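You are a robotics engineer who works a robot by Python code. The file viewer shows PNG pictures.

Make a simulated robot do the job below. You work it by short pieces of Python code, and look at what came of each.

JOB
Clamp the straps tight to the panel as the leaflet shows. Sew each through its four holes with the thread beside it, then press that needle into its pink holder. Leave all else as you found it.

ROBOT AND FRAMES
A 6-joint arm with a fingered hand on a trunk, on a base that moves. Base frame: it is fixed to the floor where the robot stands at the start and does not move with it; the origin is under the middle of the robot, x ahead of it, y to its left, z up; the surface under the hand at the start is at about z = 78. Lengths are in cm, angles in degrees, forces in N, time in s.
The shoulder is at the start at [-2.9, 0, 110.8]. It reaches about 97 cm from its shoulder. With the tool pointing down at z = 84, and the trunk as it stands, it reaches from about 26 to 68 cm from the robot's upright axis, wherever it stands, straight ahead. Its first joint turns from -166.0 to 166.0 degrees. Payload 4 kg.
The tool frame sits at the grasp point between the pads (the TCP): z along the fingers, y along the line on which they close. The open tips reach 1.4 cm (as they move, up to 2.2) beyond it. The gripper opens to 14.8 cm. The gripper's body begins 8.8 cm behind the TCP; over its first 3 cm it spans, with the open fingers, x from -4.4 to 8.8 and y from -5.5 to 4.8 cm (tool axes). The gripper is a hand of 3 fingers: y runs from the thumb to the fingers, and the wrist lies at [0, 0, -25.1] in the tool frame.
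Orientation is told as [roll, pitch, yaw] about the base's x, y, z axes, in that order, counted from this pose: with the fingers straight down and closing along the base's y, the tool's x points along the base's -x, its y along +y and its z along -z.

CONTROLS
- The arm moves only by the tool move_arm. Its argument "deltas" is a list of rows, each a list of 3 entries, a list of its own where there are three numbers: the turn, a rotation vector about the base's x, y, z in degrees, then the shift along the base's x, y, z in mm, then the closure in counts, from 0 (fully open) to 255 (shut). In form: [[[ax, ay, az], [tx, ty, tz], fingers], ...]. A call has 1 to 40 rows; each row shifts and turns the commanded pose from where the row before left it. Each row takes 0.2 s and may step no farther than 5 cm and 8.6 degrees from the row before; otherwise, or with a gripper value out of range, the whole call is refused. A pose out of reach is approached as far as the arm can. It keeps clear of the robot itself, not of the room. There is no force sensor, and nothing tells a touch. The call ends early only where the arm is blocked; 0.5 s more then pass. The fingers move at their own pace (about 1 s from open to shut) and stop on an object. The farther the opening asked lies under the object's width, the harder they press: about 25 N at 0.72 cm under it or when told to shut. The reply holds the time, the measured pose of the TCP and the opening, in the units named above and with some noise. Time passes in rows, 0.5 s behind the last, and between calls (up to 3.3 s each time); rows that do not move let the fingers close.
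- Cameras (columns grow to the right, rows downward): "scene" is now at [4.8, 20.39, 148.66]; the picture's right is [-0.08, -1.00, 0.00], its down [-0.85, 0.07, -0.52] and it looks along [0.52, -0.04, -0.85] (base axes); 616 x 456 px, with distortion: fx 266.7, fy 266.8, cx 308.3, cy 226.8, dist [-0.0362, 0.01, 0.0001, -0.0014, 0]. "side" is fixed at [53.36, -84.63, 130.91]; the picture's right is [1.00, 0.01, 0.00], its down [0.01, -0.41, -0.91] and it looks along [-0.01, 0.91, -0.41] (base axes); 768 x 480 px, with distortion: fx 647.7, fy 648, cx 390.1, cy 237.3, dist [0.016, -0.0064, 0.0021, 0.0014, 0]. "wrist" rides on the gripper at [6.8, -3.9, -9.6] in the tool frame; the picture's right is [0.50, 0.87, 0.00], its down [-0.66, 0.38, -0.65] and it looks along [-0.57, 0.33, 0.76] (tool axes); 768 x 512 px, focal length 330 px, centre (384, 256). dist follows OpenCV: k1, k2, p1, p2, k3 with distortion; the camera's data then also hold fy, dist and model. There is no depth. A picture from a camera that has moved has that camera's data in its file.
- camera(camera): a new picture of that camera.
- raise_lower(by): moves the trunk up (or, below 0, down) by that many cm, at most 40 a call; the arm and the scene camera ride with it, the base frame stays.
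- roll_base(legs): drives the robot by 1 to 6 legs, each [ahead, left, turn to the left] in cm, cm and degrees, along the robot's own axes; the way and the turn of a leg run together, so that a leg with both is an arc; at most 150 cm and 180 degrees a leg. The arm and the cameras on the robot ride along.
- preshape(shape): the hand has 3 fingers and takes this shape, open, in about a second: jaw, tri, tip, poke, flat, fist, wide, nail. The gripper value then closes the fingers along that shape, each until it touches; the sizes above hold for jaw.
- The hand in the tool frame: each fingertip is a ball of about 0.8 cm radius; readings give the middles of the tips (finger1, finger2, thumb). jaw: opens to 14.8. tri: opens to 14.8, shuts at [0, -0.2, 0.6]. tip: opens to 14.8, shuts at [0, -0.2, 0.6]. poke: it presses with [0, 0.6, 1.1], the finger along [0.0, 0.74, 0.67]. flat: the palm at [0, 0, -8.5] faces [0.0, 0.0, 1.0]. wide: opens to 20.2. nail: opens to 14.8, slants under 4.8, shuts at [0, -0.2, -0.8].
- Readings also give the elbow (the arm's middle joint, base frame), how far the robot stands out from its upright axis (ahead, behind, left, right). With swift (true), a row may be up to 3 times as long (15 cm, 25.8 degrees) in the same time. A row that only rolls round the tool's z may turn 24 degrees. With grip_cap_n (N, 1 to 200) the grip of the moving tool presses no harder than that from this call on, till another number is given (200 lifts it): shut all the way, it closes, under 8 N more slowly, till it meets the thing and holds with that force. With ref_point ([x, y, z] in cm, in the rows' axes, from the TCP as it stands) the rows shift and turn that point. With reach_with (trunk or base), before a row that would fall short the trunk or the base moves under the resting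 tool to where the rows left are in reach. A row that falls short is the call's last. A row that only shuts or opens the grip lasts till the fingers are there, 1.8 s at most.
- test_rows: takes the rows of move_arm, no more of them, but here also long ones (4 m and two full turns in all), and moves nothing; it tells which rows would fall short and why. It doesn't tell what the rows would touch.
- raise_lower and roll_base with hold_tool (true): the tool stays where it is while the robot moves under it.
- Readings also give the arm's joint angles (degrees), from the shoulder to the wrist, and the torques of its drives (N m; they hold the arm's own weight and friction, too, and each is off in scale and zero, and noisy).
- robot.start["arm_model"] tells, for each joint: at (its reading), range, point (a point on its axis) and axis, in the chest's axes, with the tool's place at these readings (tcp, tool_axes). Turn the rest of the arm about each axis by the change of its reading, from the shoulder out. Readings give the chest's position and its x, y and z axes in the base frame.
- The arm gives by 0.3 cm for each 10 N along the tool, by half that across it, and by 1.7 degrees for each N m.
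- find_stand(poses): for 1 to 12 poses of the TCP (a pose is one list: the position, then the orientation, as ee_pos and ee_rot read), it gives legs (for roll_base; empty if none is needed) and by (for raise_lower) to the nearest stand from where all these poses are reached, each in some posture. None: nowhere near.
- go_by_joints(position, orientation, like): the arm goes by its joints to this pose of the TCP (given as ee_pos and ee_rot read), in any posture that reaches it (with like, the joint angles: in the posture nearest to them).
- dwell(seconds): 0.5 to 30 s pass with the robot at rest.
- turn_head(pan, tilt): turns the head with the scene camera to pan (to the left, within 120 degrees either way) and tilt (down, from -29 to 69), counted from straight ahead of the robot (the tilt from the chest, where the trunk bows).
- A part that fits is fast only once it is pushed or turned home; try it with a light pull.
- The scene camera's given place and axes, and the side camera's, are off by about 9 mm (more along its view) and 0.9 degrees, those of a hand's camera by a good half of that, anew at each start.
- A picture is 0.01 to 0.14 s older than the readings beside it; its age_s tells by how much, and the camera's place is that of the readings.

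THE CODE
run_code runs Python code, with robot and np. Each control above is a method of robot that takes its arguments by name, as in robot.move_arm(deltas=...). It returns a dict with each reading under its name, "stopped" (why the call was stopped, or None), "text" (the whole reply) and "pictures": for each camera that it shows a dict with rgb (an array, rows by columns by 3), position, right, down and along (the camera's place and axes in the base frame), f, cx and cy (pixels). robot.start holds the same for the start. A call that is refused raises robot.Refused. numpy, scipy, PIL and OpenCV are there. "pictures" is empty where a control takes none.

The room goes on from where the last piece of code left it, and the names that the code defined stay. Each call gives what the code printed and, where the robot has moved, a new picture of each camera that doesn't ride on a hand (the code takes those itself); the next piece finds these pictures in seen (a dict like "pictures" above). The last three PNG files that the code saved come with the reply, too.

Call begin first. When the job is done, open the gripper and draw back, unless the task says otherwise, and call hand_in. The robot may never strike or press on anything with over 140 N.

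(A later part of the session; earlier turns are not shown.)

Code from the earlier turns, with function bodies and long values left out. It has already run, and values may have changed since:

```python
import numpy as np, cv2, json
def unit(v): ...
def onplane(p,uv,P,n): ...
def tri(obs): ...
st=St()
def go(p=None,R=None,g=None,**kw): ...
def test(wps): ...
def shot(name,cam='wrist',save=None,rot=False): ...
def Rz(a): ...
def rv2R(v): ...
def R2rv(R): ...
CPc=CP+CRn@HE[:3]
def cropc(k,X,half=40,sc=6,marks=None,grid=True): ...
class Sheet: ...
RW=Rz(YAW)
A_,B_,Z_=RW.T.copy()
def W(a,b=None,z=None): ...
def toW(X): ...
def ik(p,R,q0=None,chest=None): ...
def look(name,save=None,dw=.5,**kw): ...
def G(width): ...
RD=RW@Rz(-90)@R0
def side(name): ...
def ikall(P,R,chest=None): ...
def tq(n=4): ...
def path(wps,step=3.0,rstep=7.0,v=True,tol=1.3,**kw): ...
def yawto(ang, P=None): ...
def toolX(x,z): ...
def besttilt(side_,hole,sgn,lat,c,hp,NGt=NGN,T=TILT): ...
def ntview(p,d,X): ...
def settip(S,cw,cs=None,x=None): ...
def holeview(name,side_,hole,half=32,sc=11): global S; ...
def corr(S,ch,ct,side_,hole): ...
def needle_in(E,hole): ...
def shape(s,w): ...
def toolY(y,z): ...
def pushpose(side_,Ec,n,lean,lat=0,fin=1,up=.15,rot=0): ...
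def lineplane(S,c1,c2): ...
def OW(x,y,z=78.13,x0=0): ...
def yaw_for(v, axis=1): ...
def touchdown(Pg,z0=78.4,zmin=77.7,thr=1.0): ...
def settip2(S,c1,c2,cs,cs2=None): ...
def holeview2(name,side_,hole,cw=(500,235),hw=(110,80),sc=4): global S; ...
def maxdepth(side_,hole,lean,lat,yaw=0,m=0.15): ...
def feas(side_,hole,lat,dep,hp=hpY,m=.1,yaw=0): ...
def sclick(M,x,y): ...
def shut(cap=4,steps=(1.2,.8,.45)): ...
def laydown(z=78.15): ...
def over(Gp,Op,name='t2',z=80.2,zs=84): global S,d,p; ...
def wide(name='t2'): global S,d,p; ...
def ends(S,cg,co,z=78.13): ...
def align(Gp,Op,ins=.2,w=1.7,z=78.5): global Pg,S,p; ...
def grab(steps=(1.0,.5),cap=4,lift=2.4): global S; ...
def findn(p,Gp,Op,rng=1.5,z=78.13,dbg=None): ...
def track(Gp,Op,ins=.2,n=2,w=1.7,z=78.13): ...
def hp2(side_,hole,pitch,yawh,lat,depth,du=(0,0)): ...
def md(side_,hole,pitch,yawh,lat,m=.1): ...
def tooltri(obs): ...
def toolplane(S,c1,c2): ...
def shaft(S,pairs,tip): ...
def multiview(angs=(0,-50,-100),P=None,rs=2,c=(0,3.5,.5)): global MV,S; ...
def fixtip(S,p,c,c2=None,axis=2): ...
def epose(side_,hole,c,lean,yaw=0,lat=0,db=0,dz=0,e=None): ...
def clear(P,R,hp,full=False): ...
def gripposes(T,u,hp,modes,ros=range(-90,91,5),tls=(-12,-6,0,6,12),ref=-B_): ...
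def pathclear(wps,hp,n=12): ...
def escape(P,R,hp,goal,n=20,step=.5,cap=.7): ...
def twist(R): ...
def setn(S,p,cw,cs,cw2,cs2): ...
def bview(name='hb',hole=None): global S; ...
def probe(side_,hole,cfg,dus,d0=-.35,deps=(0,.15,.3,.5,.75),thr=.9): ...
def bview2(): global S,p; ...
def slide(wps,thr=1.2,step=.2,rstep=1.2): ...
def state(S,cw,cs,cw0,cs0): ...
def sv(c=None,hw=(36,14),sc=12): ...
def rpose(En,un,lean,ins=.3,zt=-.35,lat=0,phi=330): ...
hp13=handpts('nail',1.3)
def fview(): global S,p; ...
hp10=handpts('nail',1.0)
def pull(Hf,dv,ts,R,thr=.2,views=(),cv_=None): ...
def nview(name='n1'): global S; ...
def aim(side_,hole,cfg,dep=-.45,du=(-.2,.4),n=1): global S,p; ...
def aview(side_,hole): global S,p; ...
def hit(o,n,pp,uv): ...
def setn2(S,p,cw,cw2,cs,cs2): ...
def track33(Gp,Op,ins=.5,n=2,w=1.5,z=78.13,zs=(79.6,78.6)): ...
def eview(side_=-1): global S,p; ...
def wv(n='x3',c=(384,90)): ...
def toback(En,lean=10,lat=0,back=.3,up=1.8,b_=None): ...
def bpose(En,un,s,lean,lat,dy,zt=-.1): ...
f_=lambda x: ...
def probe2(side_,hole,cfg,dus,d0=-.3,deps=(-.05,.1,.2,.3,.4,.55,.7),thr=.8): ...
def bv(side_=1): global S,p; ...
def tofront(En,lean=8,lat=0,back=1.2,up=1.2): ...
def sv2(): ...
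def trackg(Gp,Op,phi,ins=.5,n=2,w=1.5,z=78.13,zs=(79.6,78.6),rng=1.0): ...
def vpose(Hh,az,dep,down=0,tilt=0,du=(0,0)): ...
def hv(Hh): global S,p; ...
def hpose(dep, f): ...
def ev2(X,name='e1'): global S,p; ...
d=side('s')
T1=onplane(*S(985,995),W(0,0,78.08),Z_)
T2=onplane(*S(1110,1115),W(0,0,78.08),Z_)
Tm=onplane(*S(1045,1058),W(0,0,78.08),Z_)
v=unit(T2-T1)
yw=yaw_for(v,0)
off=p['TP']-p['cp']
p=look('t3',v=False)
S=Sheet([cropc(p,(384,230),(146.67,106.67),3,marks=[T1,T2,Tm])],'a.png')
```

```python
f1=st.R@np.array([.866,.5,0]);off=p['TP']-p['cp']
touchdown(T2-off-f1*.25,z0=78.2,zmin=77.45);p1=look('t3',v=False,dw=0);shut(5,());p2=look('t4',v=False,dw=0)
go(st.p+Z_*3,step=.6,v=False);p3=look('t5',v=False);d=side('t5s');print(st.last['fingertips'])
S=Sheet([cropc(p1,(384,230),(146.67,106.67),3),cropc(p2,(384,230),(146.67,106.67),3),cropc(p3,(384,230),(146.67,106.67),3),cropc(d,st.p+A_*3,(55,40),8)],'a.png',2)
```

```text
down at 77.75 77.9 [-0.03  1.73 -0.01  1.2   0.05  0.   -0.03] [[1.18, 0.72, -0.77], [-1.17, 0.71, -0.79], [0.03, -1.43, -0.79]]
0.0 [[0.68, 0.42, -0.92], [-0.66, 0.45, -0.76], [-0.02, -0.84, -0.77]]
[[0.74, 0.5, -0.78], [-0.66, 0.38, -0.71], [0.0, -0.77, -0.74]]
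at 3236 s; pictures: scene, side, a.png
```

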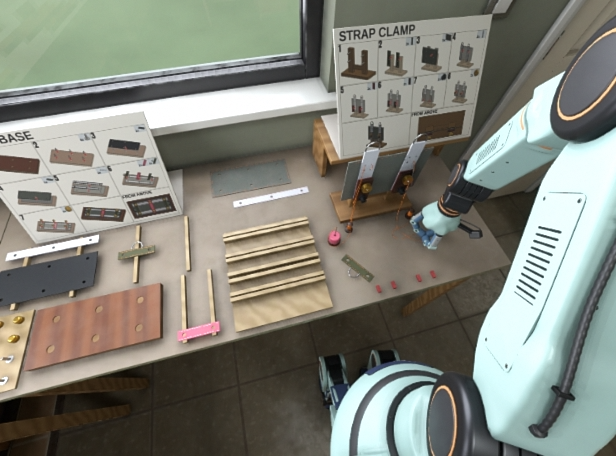

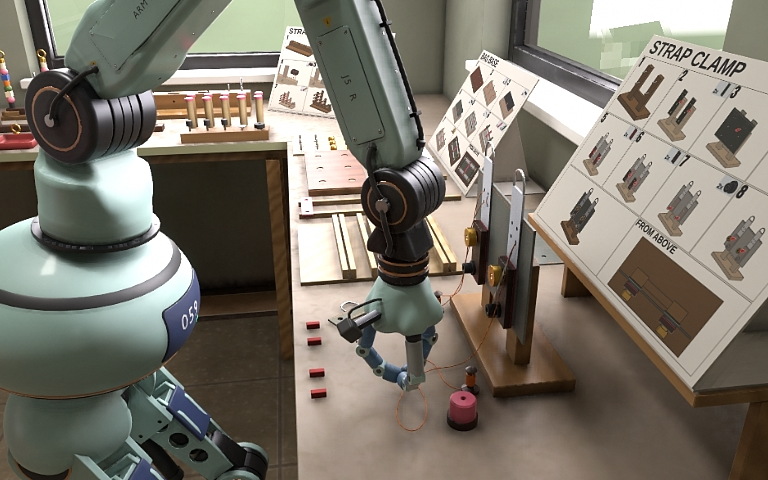

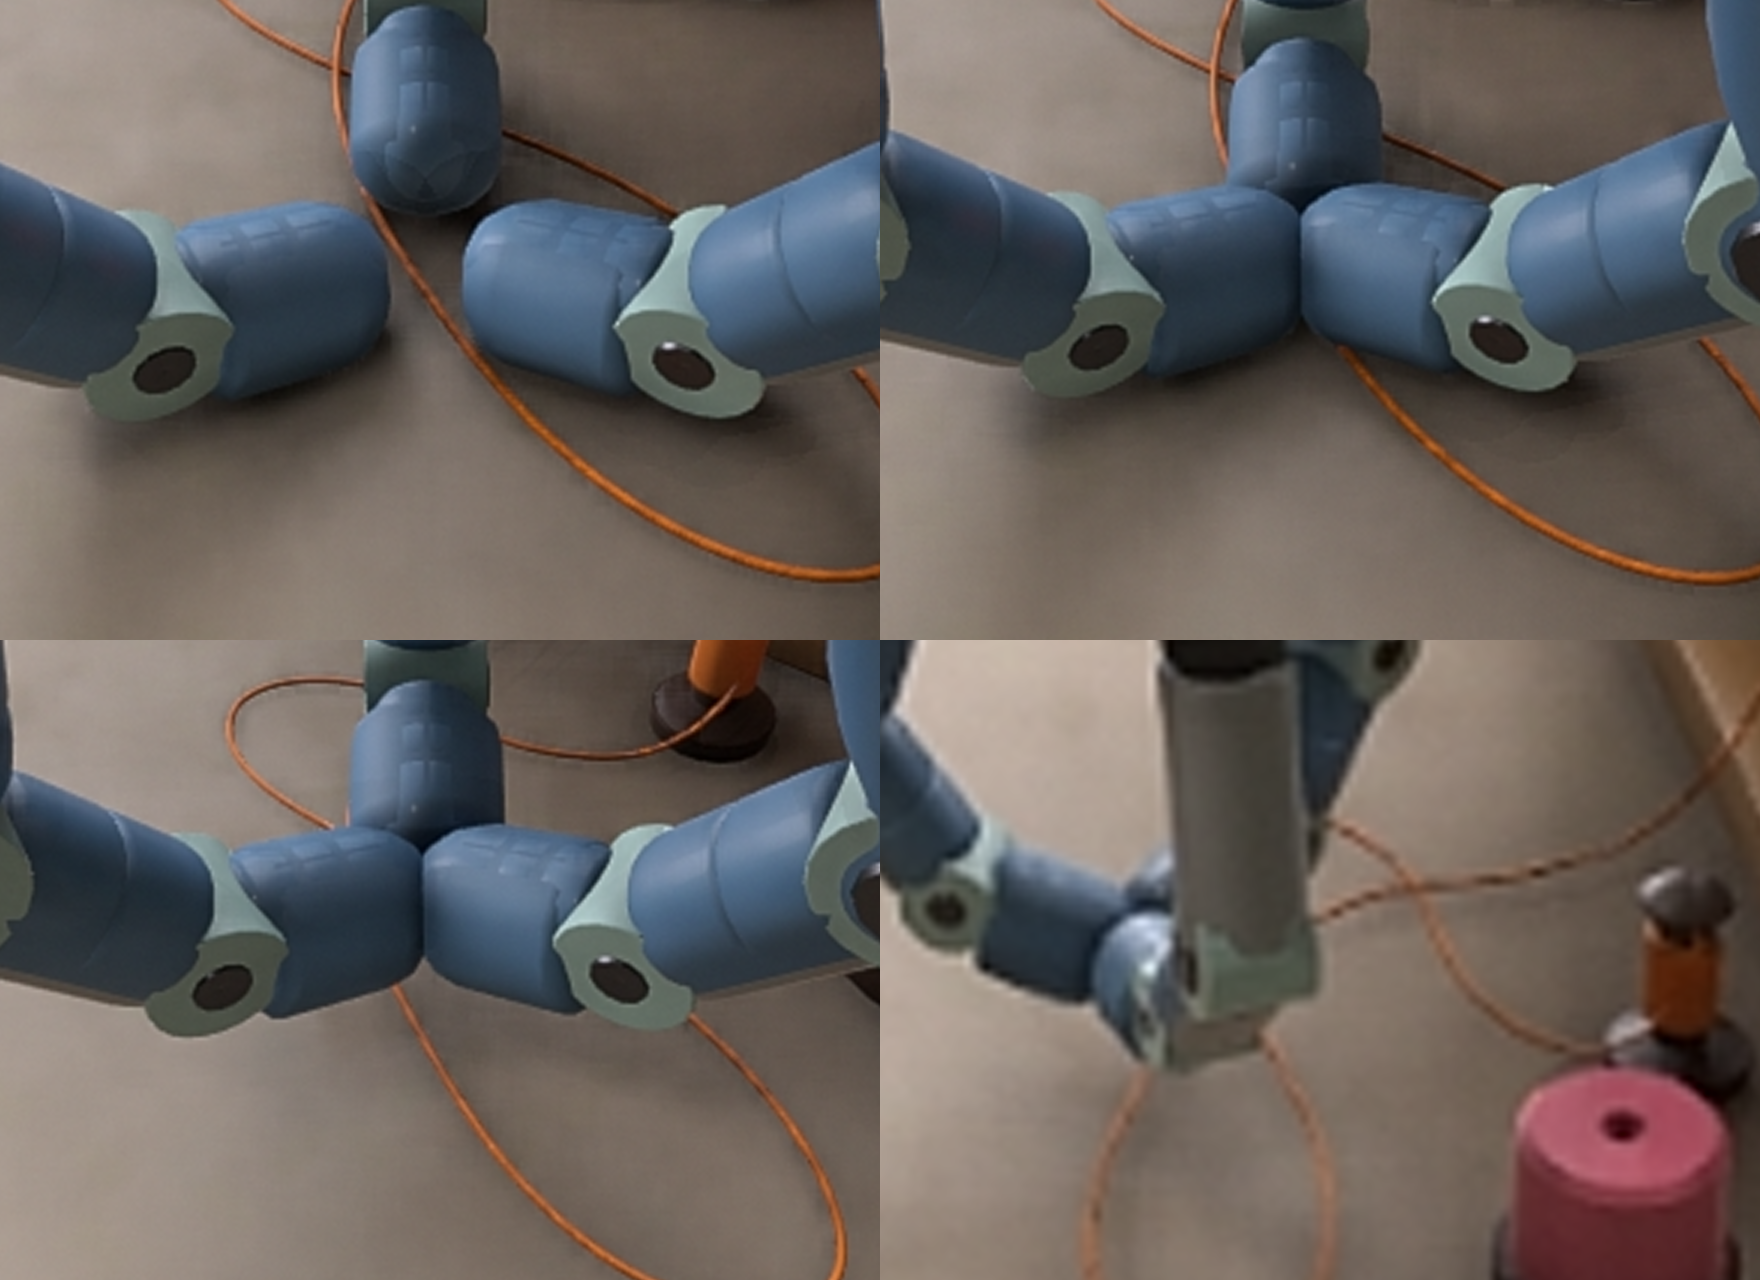

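```python
go(W(-14,-4,85),Rz(70)@RD,G(1.5),v=False)
p=look('t3');d=side('s')
S=Sheet([cropc(p,W(-5,-6.7,81.5),(110,110),4),cropc(d,W(-5,-6.7,83),(55,55),8)],'a.png')
```

```text
loc n 0 corr [0. 0. 0. 0. 0. 0.] tool W [-14.05  -3.91  85.02] vs cmd [-0.05  0.09  0.02] [-0.13  0.01  0.17]
at 3241 s; pictures: scene, side, a.png
```

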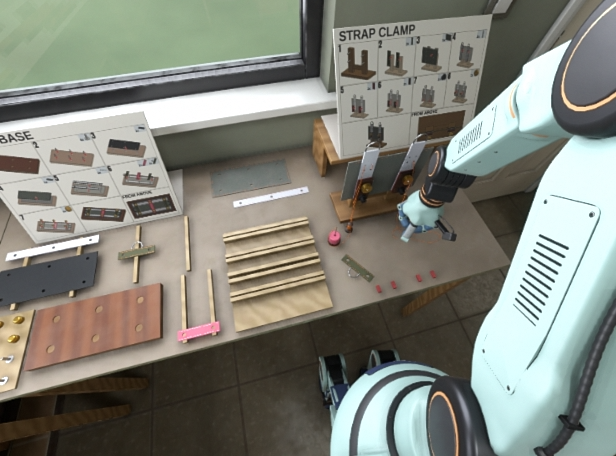

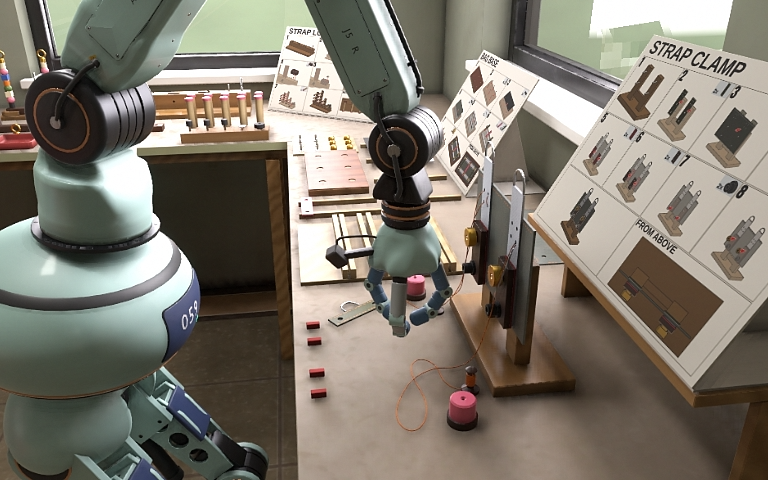

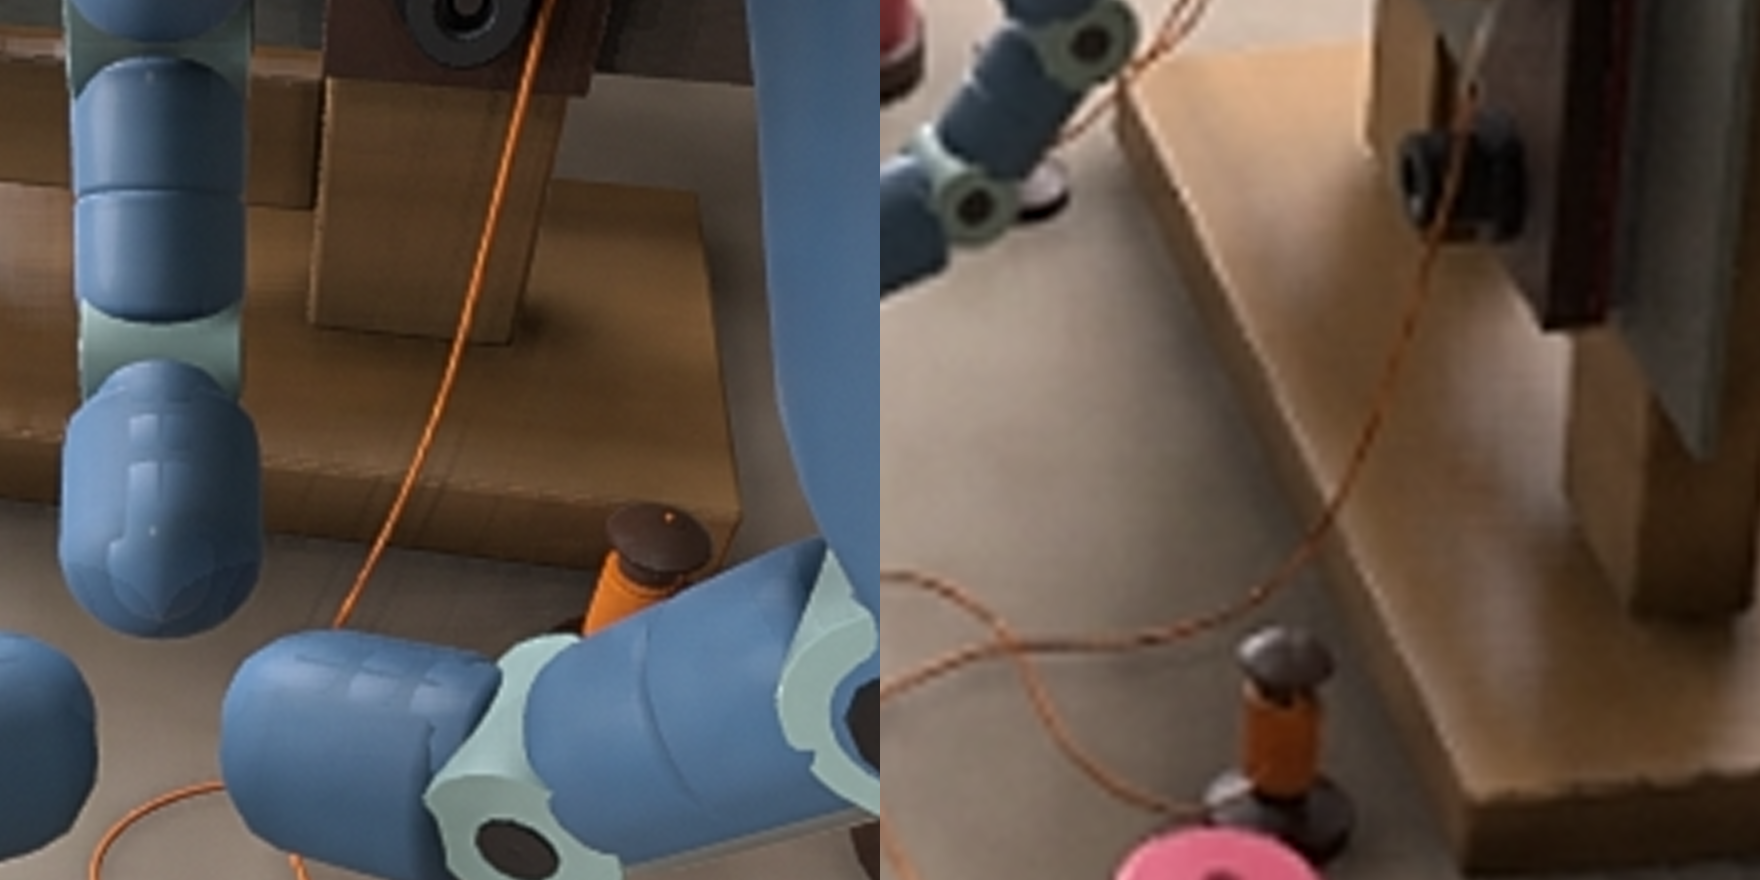

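```python
wpts=[(545,20),(515,130),(487,250),(450,375),(415,470),(380,550),(342,620)]
spts=[(1445,220),(1412,320),(1380,410),(1335,505),(1300,560),(1255,597),(1200,627),(1140,640)]
from scipy.interpolate import interp1d
fs=interp1d(np.arange(len(spts)),np.array(spts,float),axis=0)
TH=[]
for c in wpts:
    best=min(((np.abs(np.array(tri([S(*c),S(*fs(t))])[1])).sum(),t) for t in np.linspace(0,len(spts)-1,141)))
    X,e=tri([S(*c),S(*fs(best[1]))]);TH.append(X);print(toW(X),np.round(best,2))
res=[]
for i in (2,3,4):
    X=TH[i];tdir=unit(TH[i-1]-TH[i+1])
    for k in range(6):
      for lean in (20,30,40,50,60):
        for lat in (0,10,20,30):
          z=rv2R(-A_*np.radians(lat))@rv2R(-B_*np.radians(lean))@(-Z_)
          R=toolX(tdir-z*(tdir@z),z)@Rz(60*k);P=X-R@np.array([0,0,-.7])
          res.append((round(clear(P,R,hp13),2),i,k,lean,lat,round(np.degrees(np.arcsin(tdir@z)))))
res.sort(reverse=True)
for r_ in res[:20]: print(r_)
```

```text
[-3.34 -7.14 87.32] [0.4 0. ]
[-3.6  -7.01 85.94] [0.  0.7]
[-3.96 -6.91 84.3 ] [0.3 1.6]
[-4.45 -6.69 82.4 ] [0.3 2.6]
[-4.94 -6.38 80.84] [0.3 3.6]
[-5.63 -6.   79.62] [0.1 4.8]
[-6.47 -5.54 78.69] [0.1 5.9]
(np.float64(1.28), 3, 4, 30, 30, -31)
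(np.float64(1.28), 3, 2, 30, 30, -31)
(np.float64(1.21), 3, 4, 30, 20, -37)
(np.float64(1.21), 3, 2, 30, 20, -37)
(np.float64(1.03), 3, 4, 40, 30, -24)
(np.float64(1.03), 3, 2, 40, 30, -24)
(np.float64(1.03), 3, 0, 40, 30, -24)
(np.float64(0.86), 4, 4, 30, 0, -36)
(np.float64(0.86), 4, 2, 30, 0, -36)
(np.float64(0.8), 3, 4, 40, 20, -28)
(np.float64(0.8), 3, 2, 40, 20, -28)
(np.float64(0.76), 3, 4, 30, 10, -41)
(np.float64(0.76), 3, 2, 30, 10, -41)
(np.float64(0.66), 3, 0, 40, 20, -28)
(np.float64(0.65), 4, 4, 30, 10, -33)
(np.float64(0.65), 4, 2, 30, 10, -33)
(np.float64(0.64), 3, 4, 50, 30, -16)
(np.float64(0.64), 3, 2, 50, 30, -16)
(np.float64(0.64), 3, 0, 50, 30, -16)
(np.float64(0.53), 4, 4, 30, 20, -28)
at 3241 s; pictures: none, as the robot has not moved
```

```python
X=TH[3];tdir=unit(TH[2]-TH[4])
def tp_(k,lean,lat,zt=-.7):
    z=rv2R(-A_*np.radians(lat))@rv2R(-B_*np.radians(lean))@(-Z_)
    R=toolX(tdir-z*(tdir@z),z)@Rz(60*k);return X-R@np.array([0,0,zt]),R
for k in (0,2,4):
    P,R=tp_(k,38,30);print(k,toW(P),R[:,2]@RW,'cam',toW(P+R@CPc),clear(P,R,hp13,True)[:3],ikall(P,R))
print(st.last['joint angles'])
```

```text
0 [-4.02 -6.96 81.92] [ 0.62 -0.39 -0.68] cam [-3.8  -1.89 93.67] (np.float64(1.12), array([-3.07,  1.77, -1.32,  0.8 ]), array([ -7.6,  -5.2, -11.2,  -8.8,  78. ,  81.6])) [array([  7.55,  38.63,   0.  , 130.75,  14.97, -44.54,  89.28]), array([   7.55,   38.64,    0.  ,  130.73, -165.02,   44.53,  -90.73])]
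2 [-4.02 -6.96 81.92] [ 0.62 -0.39 -0.68] cam [-14.26 -10.04  88.94] (np.float64(1.12), array([ 3.07,  1.77, -1.32,  0.8 ]), array([ -7.6,  -5.2, -11.2,  -8.8,  78. ,  81.6])) [array([   7.53,   38.66,    0.  ,  130.73, -165.01,   44.55,   29.28]), array([   7.53,   38.65,    0.  ,  130.75,   14.98,  -44.55, -150.72])]
4 [-4.02 -6.96 81.92] [ 0.62 -0.39 -0.68] cam [-12.24   2.73  83.39] (np.float64(1.12), array([ 0.  , -3.54, -1.32,  0.8 ]), array([ -7.6,  -5.2, -11.2,  -8.8,  78. ,  81.6])) [array([  7.53,  38.63,   0.  , 130.74,  15.  , -44.53, -30.73]), array([   7.53,   38.64,    0.  ,  130.72, -164.99,   44.52,  149.26])]
[14.4, 26.0, 0.0, 120.2, 4.3, 25.6, -98.1]
at 3241 s; pictures: none, as the robot has not moved
```

```python
res=[]
for i,X in ((4,TH[4]),(4.5,(TH[4]+TH[5])/2),(5,TH[5]),(5.5,(TH[5]+TH[6])/2),(6,TH[6])):
    tdir=unit(TH[min(int(i+.5),6)-1]-TH[min(int(i)+1,6)])
    for k in range(6):
      for lean in (0,8,16,24):
        for lat in (-10,0,10,20,30):
          P,R=tp_(k,lean,lat,-.6);c_=clear(P,R,hp13)
          if c_>.15:
            q,e=ik(P,R,[14,30,0,120,0,25,0]);res.append((round(c_,2),i,k,lean,lat,round(np.degrees(np.arcsin(tdir@R[:,2]))),np.round((q[4:]+180)%360-180)))
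res.sort(key=lambda r:-r[0])
for r_ in res[:40]: print(r_)
```

```text
(np.float64(0.86), 4, 2, 24, 0, -42, array([-73., -14., -84.]))
(np.float64(0.86), 4, 4, 24, 0, -42, array([-73., -14.,  36.]))
(np.float64(0.61), 4, 2, 24, 10, -38, array([ -12.,  -11., -134.]))
(np.float64(0.61), 4, 4, 24, 10, -38, array([-12., -11., -14.]))
(np.float64(0.59), 4.5, 2, 24, 0, -35, array([-68., -14., -88.]))
(np.float64(0.59), 4.5, 4, 24, 0, -35, array([-69., -14.,  32.]))
(np.float64(0.49), 4, 2, 24, 20, -33, array([-151.,   19.,   17.]))
(np.float64(0.49), 4, 4, 24, 20, -33, array([ 29., -19., -43.]))
(np.float64(0.45), 4, 2, 24, 30, -27, array([-136.,   30.,   11.]))
(np.float64(0.45), 4, 4, 24, 30, -27, array([ 44., -30., -49.]))
(np.float64(0.43), 4.5, 2, 24, -10, -37, array([-95., -23., -72.]))
(np.float64(0.43), 4.5, 4, 24, -10, -37, array([  85.,   23., -132.]))
(np.float64(0.39), 4, 2, 24, -10, -43, array([-97., -24., -73.]))
(np.float64(0.39), 4, 4, 24, -10, -43, array([  83.,   24., -132.]))
(np.float64(0.36), 4, 2, 16, 30, -32, array([-109.,   26.,  -10.]))
(np.float64(0.36), 4, 4, 16, 30, -32, array([-109.,   26.,  110.]))
(np.float64(0.35), 4.5, 2, 24, 10, -31, array([170.,  12.,  45.]))
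(np.float64(0.35), 4.5, 4, 24, 10, -31, array([-10., -12., -15.]))
(np.float64(0.2), 4.5, 2, 16, -10, -45, array([-125.,  -24.,  -40.]))
(np.float64(0.2), 4.5, 4, 16, -10, -45, array([  55.,   24., -100.]))
(np.float64(0.18), 5, 2, 16, 0, -36, array([ 57.,  11., 152.]))
(np.float64(0.18), 5, 4, 16, 0, -36, array([ 57.,  11., -88.]))
at 3241 s; pictures: none, as the robot has not moved
```

```python
for f in (0,.3,.5,.7):
    X=TH[3]*(1-f)+TH[4]*f;tdir=unit(TH[2]-TH[4])*(1-f)+unit(TH[3]-TH[5])*f;tdir=unit(tdir)
    for lean in (20,25,30):
        P,R=tp_(2,lean,30,-.7);q,e=ik(P,R,[14,30,0,120,-100,25,0]);c_=clear(P,R,hp13,True)
        print(f,lean,c_[0],c_[1],c_[2],round(np.degrees(np.arcsin(tdir@R[:,2]))),np.round(q),toW(P+R@CPc))
```

```text
0 20 0.15 [-4.82  2.78 -4.02  0.92] [ -0.52  -0.2  -11.5   11.5   84.   101.  ] -38 [   3.   36.    0.  121. -120.   26.   -1.] [-13.31  -8.08  90.76]
0 25 0.72 [-4.82  2.78 -4.02  0.92] [ -0.52  -0.2  -11.5   11.5   84.   101.  ] -34 [   4.   36.    0.  125. -137.   29.   12.] [-13.61  -8.67  90.31]
0 30 1.28 [-4.82  2.78 -4.02  0.92] [ -0.52  -0.2  -11.5   11.5   84.   101.  ] -31 [   5.   37.    0.  127. -150.   34.   21.] [-13.88  -9.22  89.82]
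0.3 20 0.34 [-4.82  2.78 -4.02  0.92] [ -0.52  -0.2  -11.5   11.5   84.   101.  ] -35 [   2.   37.    0.  121. -121.   27.   -0.] [-13.39  -8.04  90.35]
0.3 25 0.9 [-4.82  2.78 -4.02  0.92] [ -0.52  -0.2  -11.5   11.5   84.   101.  ] -32 [   4.   37.    0.  125. -137.   30.   12.] [-13.71  -8.61  89.88]
0.3 30 1.15 [ 0.   -1.42 -0.86  0.8 ] [ -7.6  -5.2 -11.2  -8.8  78.   81.6] -29 [   5.   37.    0.  127. -150.   35.   21.] [-14.01  -9.14  89.37]
0.5 20 0.5 [-4.82  2.78 -4.02  0.92] [ -0.52  -0.2  -11.5   11.5   84.   101.  ] -34 [   2.   37.    0.  122. -122.   27.    0.] [-13.45  -8.01  90.08]
0.5 25 0.92 [ 0.   -1.42 -0.86  0.8 ] [ -7.6  -5.2 -11.2  -8.8  78.   81.6] -30 [   4.   37.    0.  125. -138.   30.   13.] [-13.78  -8.56  89.6 ]
0.5 30 0.96 [ 0.   -1.42 -0.86  0.8 ] [ -7.6  -5.2 -11.2  -8.8  78.   81.6] -27 [   5.   38.    0.  127. -151.   35.   21.] [-14.09  -9.09  89.07]
0.7 20 0.69 [ 0.   -1.78 -0.94  0.8 ] [ -7.6  -5.2 -11.2  -8.8  78.   81.6] -32 [   2.   37.    0.  122. -123.   27.    1.] [-13.5   -7.99  89.8 ]
0.7 25 0.75 [ 0.   -1.78 -0.94  0.8 ] [ -7.6  -5.2 -11.2  -8.8  78.   81.6] -29 [   3.   38.    0.  125. -138.   31.   13.] [-13.85  -8.52  89.31]
0.7 30 0.8 [ 0.   -1.78 -0.94  0.8 ] [ -7.6  -5.2 -11.2  -8.8  78.   81.6] -25 [   5.   38.    0.  127. -151.   36.   22.] [-14.17  -9.04  88.78]
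at 3241 s; pictures: none, as the robot has not moved
```

```python
f=.4;X=TH[3]*(1-f)+TH[4]*f;tdir=unit(unit(TH[2]-TH[4])*(1-f)+unit(TH[3]-TH[5])*f)
P,R=tp_(2,25,30,-.7);Pm,Rm=tp_(2,5,25,-.7)
wp=[(W(-11,-3,86),Rm),(P-R[:,2]*6,R),(P-R[:,2]*2.5,R)];print(pathclear(wp,hp13),test(wp))
path(wp,step=1.5,rstep=4)
p=look('t3');d=side('s')
S=Sheet([cropc(p,(384,260),(146.67,146.67),3,marks=TH+[X]),cropc(d,W(-5,-6.7,83),(55,55),8,marks=[X])],'a.png')
```

```text
[np.float64(3.51), np.float64(2.28), np.float64(1.01)] every row is in reach
fingertips at the last pose, as now bent (base frame): [[61.5, -10.8, 83.1], [63.6, -9.4, 83.7], [63.3, -11.8, 84.7]]
t3249 pos [ 63.01 -11.13  83.05] rot [-36.4 -13.9  34.7] err [-0.21 -0.02 -0.14] [-0.17 -0.28  0.15] w 1.43 q [2.1, 33.5, 0.0, 128.0, -135.8, 30.7, 11.7] 
loc n 0 corr [0. 0. 0. 0. 0. 0.] tool W [-5.54 -5.69 83.11] vs cmd [-0.13  0.06 -0.07] [-0.18 -0.13  0.03]
at 3250 s; pictures: scene, side, a.png
```

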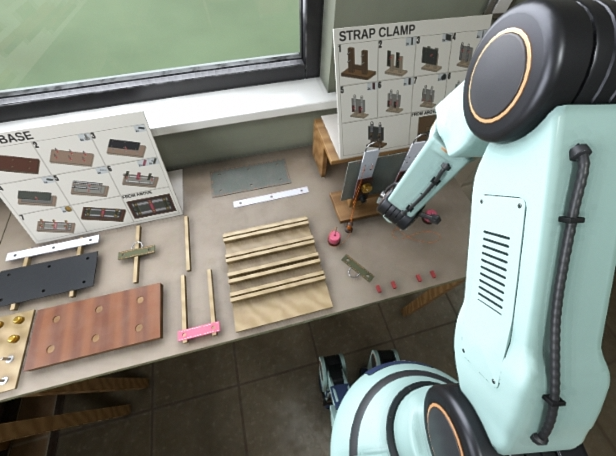

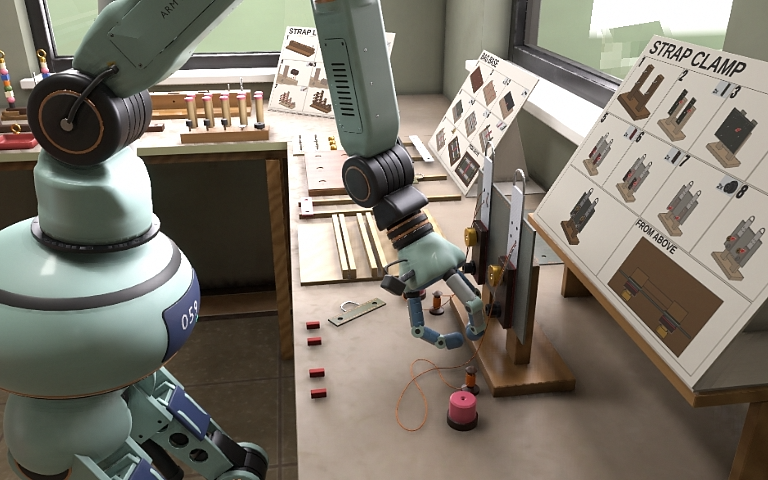

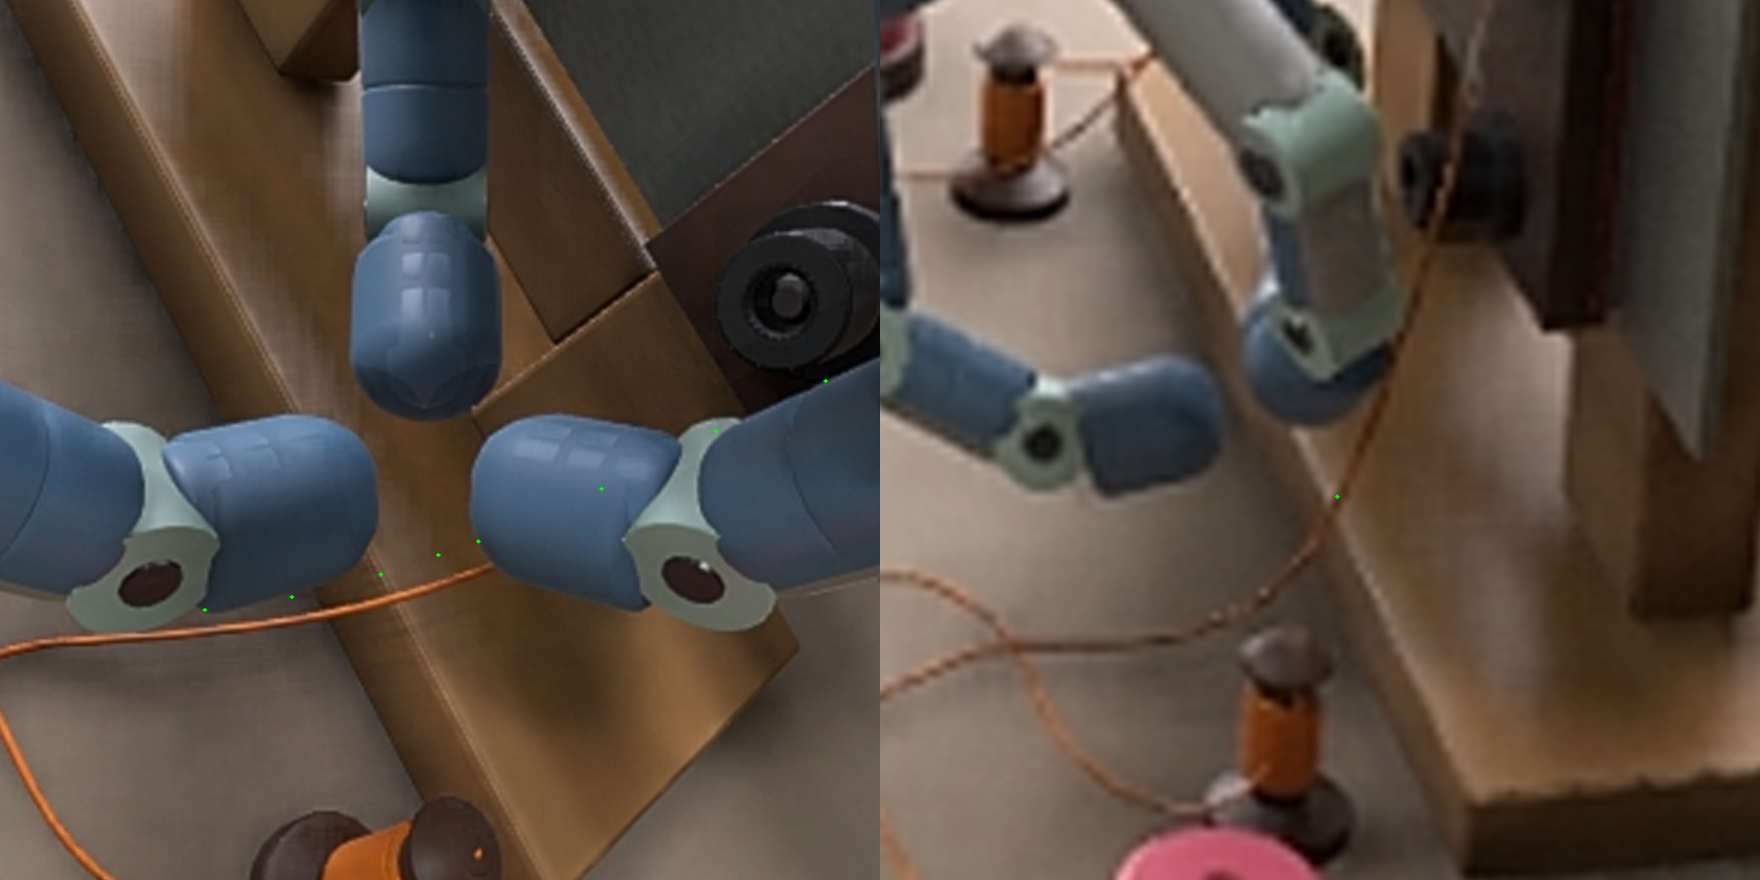

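```python
best=min(((np.abs(np.array(tri([S(440+t,583-t*.27),S(1337,497)])[1])).sum(),t) for t in np.linspace(-60,50,111)))
t=best[1];X,e=tri([S(440+t,583-t*.27),S(1337,497)]);print(toW(X),best)
off=p['TP']-p['cp'];f2=np.array([-.866,.5,0])
P=X-R@(f2*.3+[0,0,-.8])-off;print(clear(P,R,hp13,True)[:3])
path([(P-R[:,2]*2,R),(P,R)],step=.6,v=False);p1=look('t3',v=False);d1=side('s1')
S=Sheet([cropc(p1,(384,260),(146.67,146.67),3,marks=[X]),cropc(d1,W(-5,-6.7,83),(55,55),8,marks=[X])],'a.png')
```

```text
[-4.79 -7.01 82.07] (np.float64(0.0), np.float64(20.0))
(np.float64(0.79), array([ 1.23,  0.71, -0.86,  0.8 ]), array([ -7.6,  -5.2, -11.2,  -8.8,  78. ,  81.6]))
at 3257 s; pictures: scene, side, a.png
```

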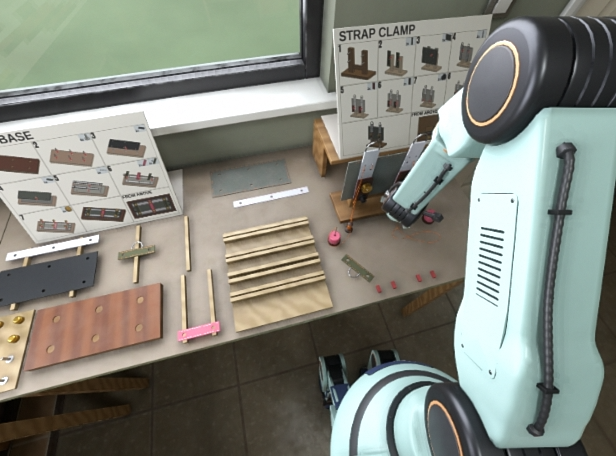

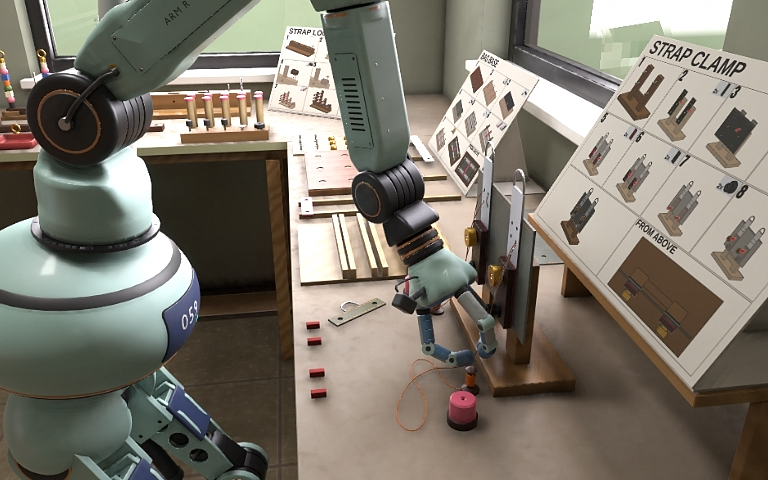

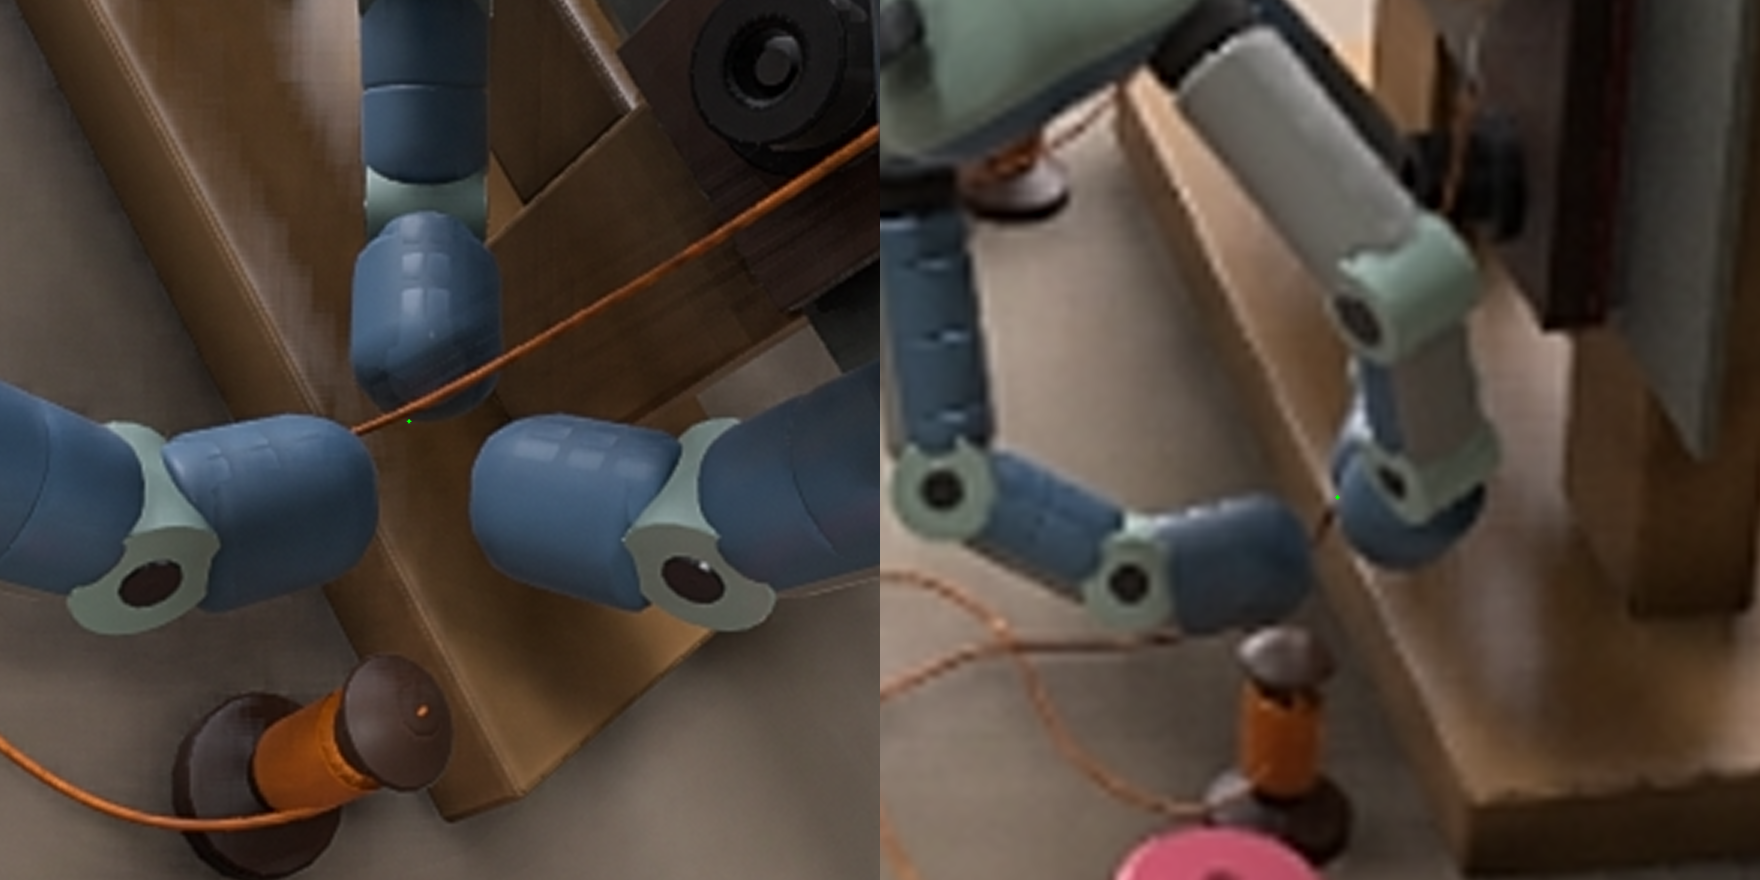

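```python
go(st.p-st.R[:,2]*.12,v=False);shut(6,(.6,))
wp=[(st.p-st.R[:,2]*4,st.R),(W(-10,-6,88),Rm)];print(pathclear(wp,hp10))
path(wp,step=1,rstep=4,v=False);p1=look('t3',v=False);d1=side('s1')
S=Sheet([cropc(p1,(384,260),(220,220),2),cropc(d1,W(-6,-6.7,88),(88,88),5)],'a.png')
```

```text
0.02 [[0.55, 0.36, -0.65], [-0.47, 0.45, -0.46], [-0.05, -0.44, -0.49]]
[np.float64(0.84), np.float64(1.38)]
at 3267 s; pictures: scene, side, a.png
```

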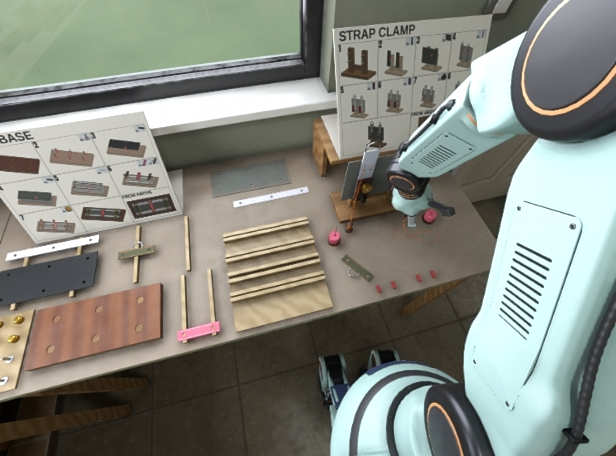

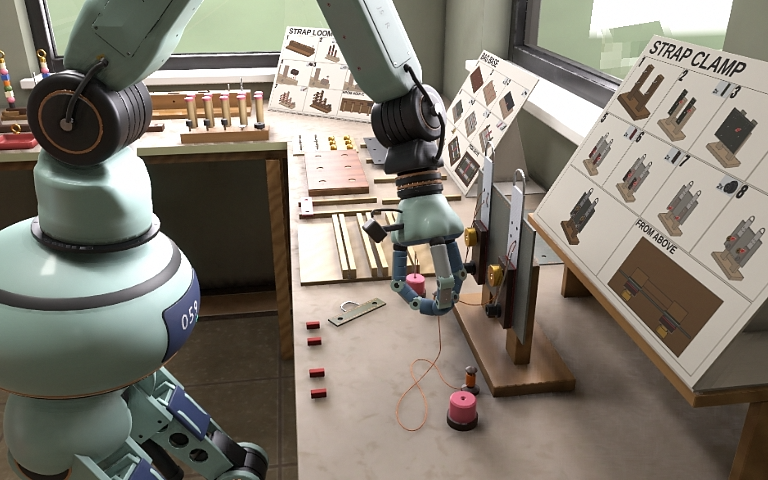

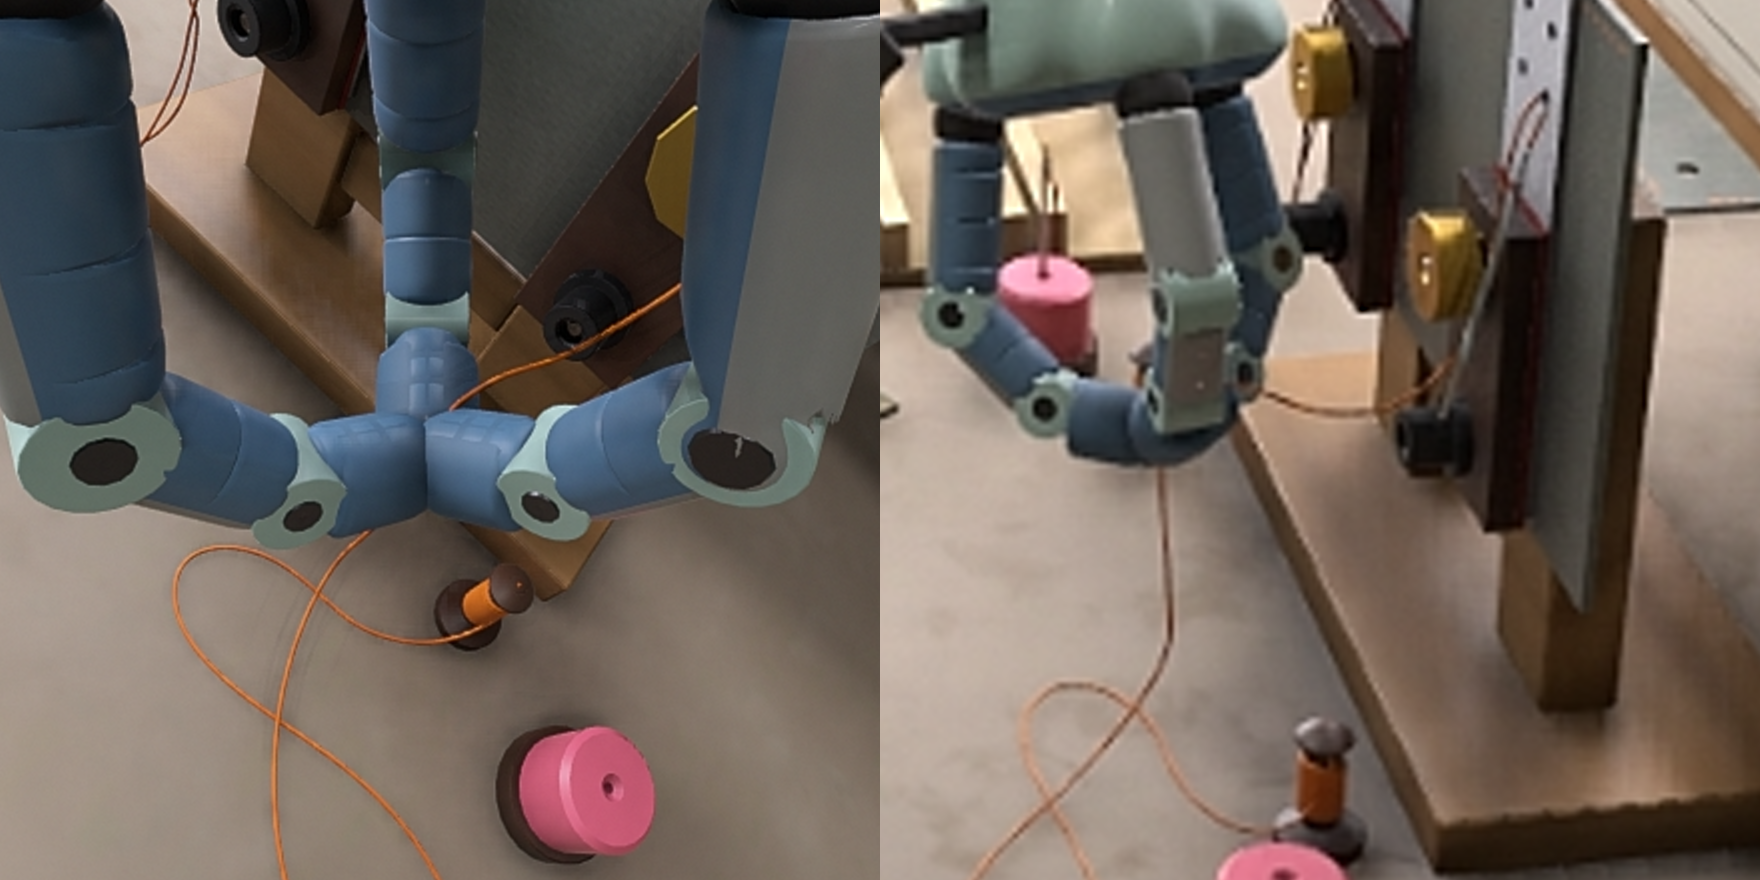

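```python
ycur=np.degrees(R2rv(st.R@RD.T)[2]);print(ycur);Ry=Rz(100)@RD
fr=[]
for P_ in (W(-10.5,-7,94),W(-10,-7,102),W(-8,-7,109),W(-6.5,-7,113),W(-6.5,-7,116)):
    go(P_,Ry,step=1,rstep=4,v=False);fr.append(cropc(side('s'),W(-4,-6.7,99),(44,110),4))
Sheet(fr,'a.png')
```

```text
93.9292199805611
at 3280 s; pictures: scene, side, a.png
```

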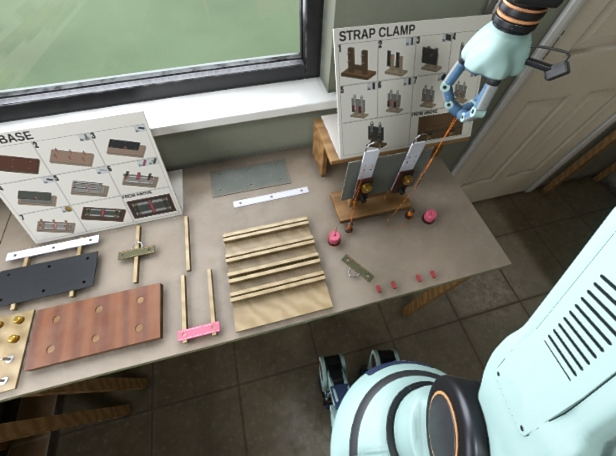

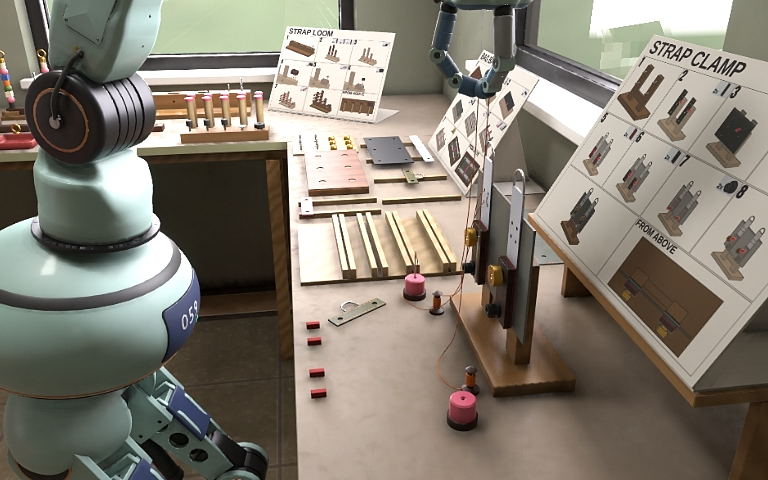

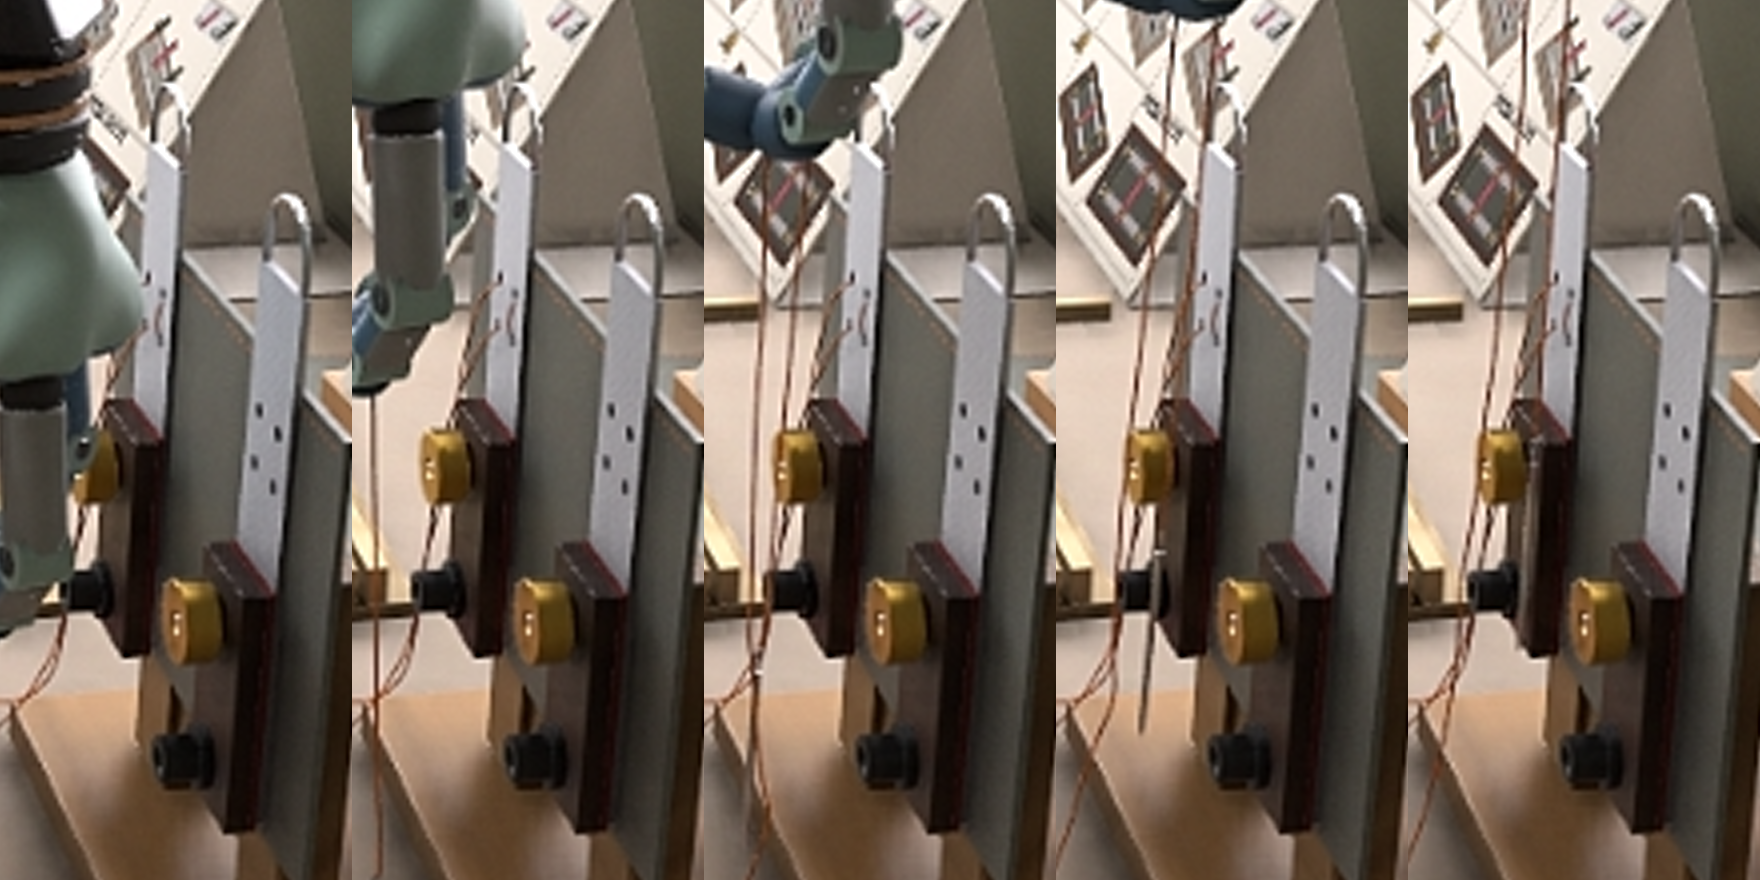

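```python
path([(W(-12,-4,114),Rz(115)@RD),(W(-18,2,110),Rz(125)@RD)],step=.8,rstep=4,v=False);tq(3)
go(W(-18,2,107.5),step=.6,v=False);d=side('s');ps=shot('sc','scene')
S=Sheet([cropc(d,W(-14,-2,88),(110,110),4),cropc(ps,W(-14,-2,82),(55,55),8)],'a.png')
```

```text
at 3290 s; pictures: scene, side, a.png
```

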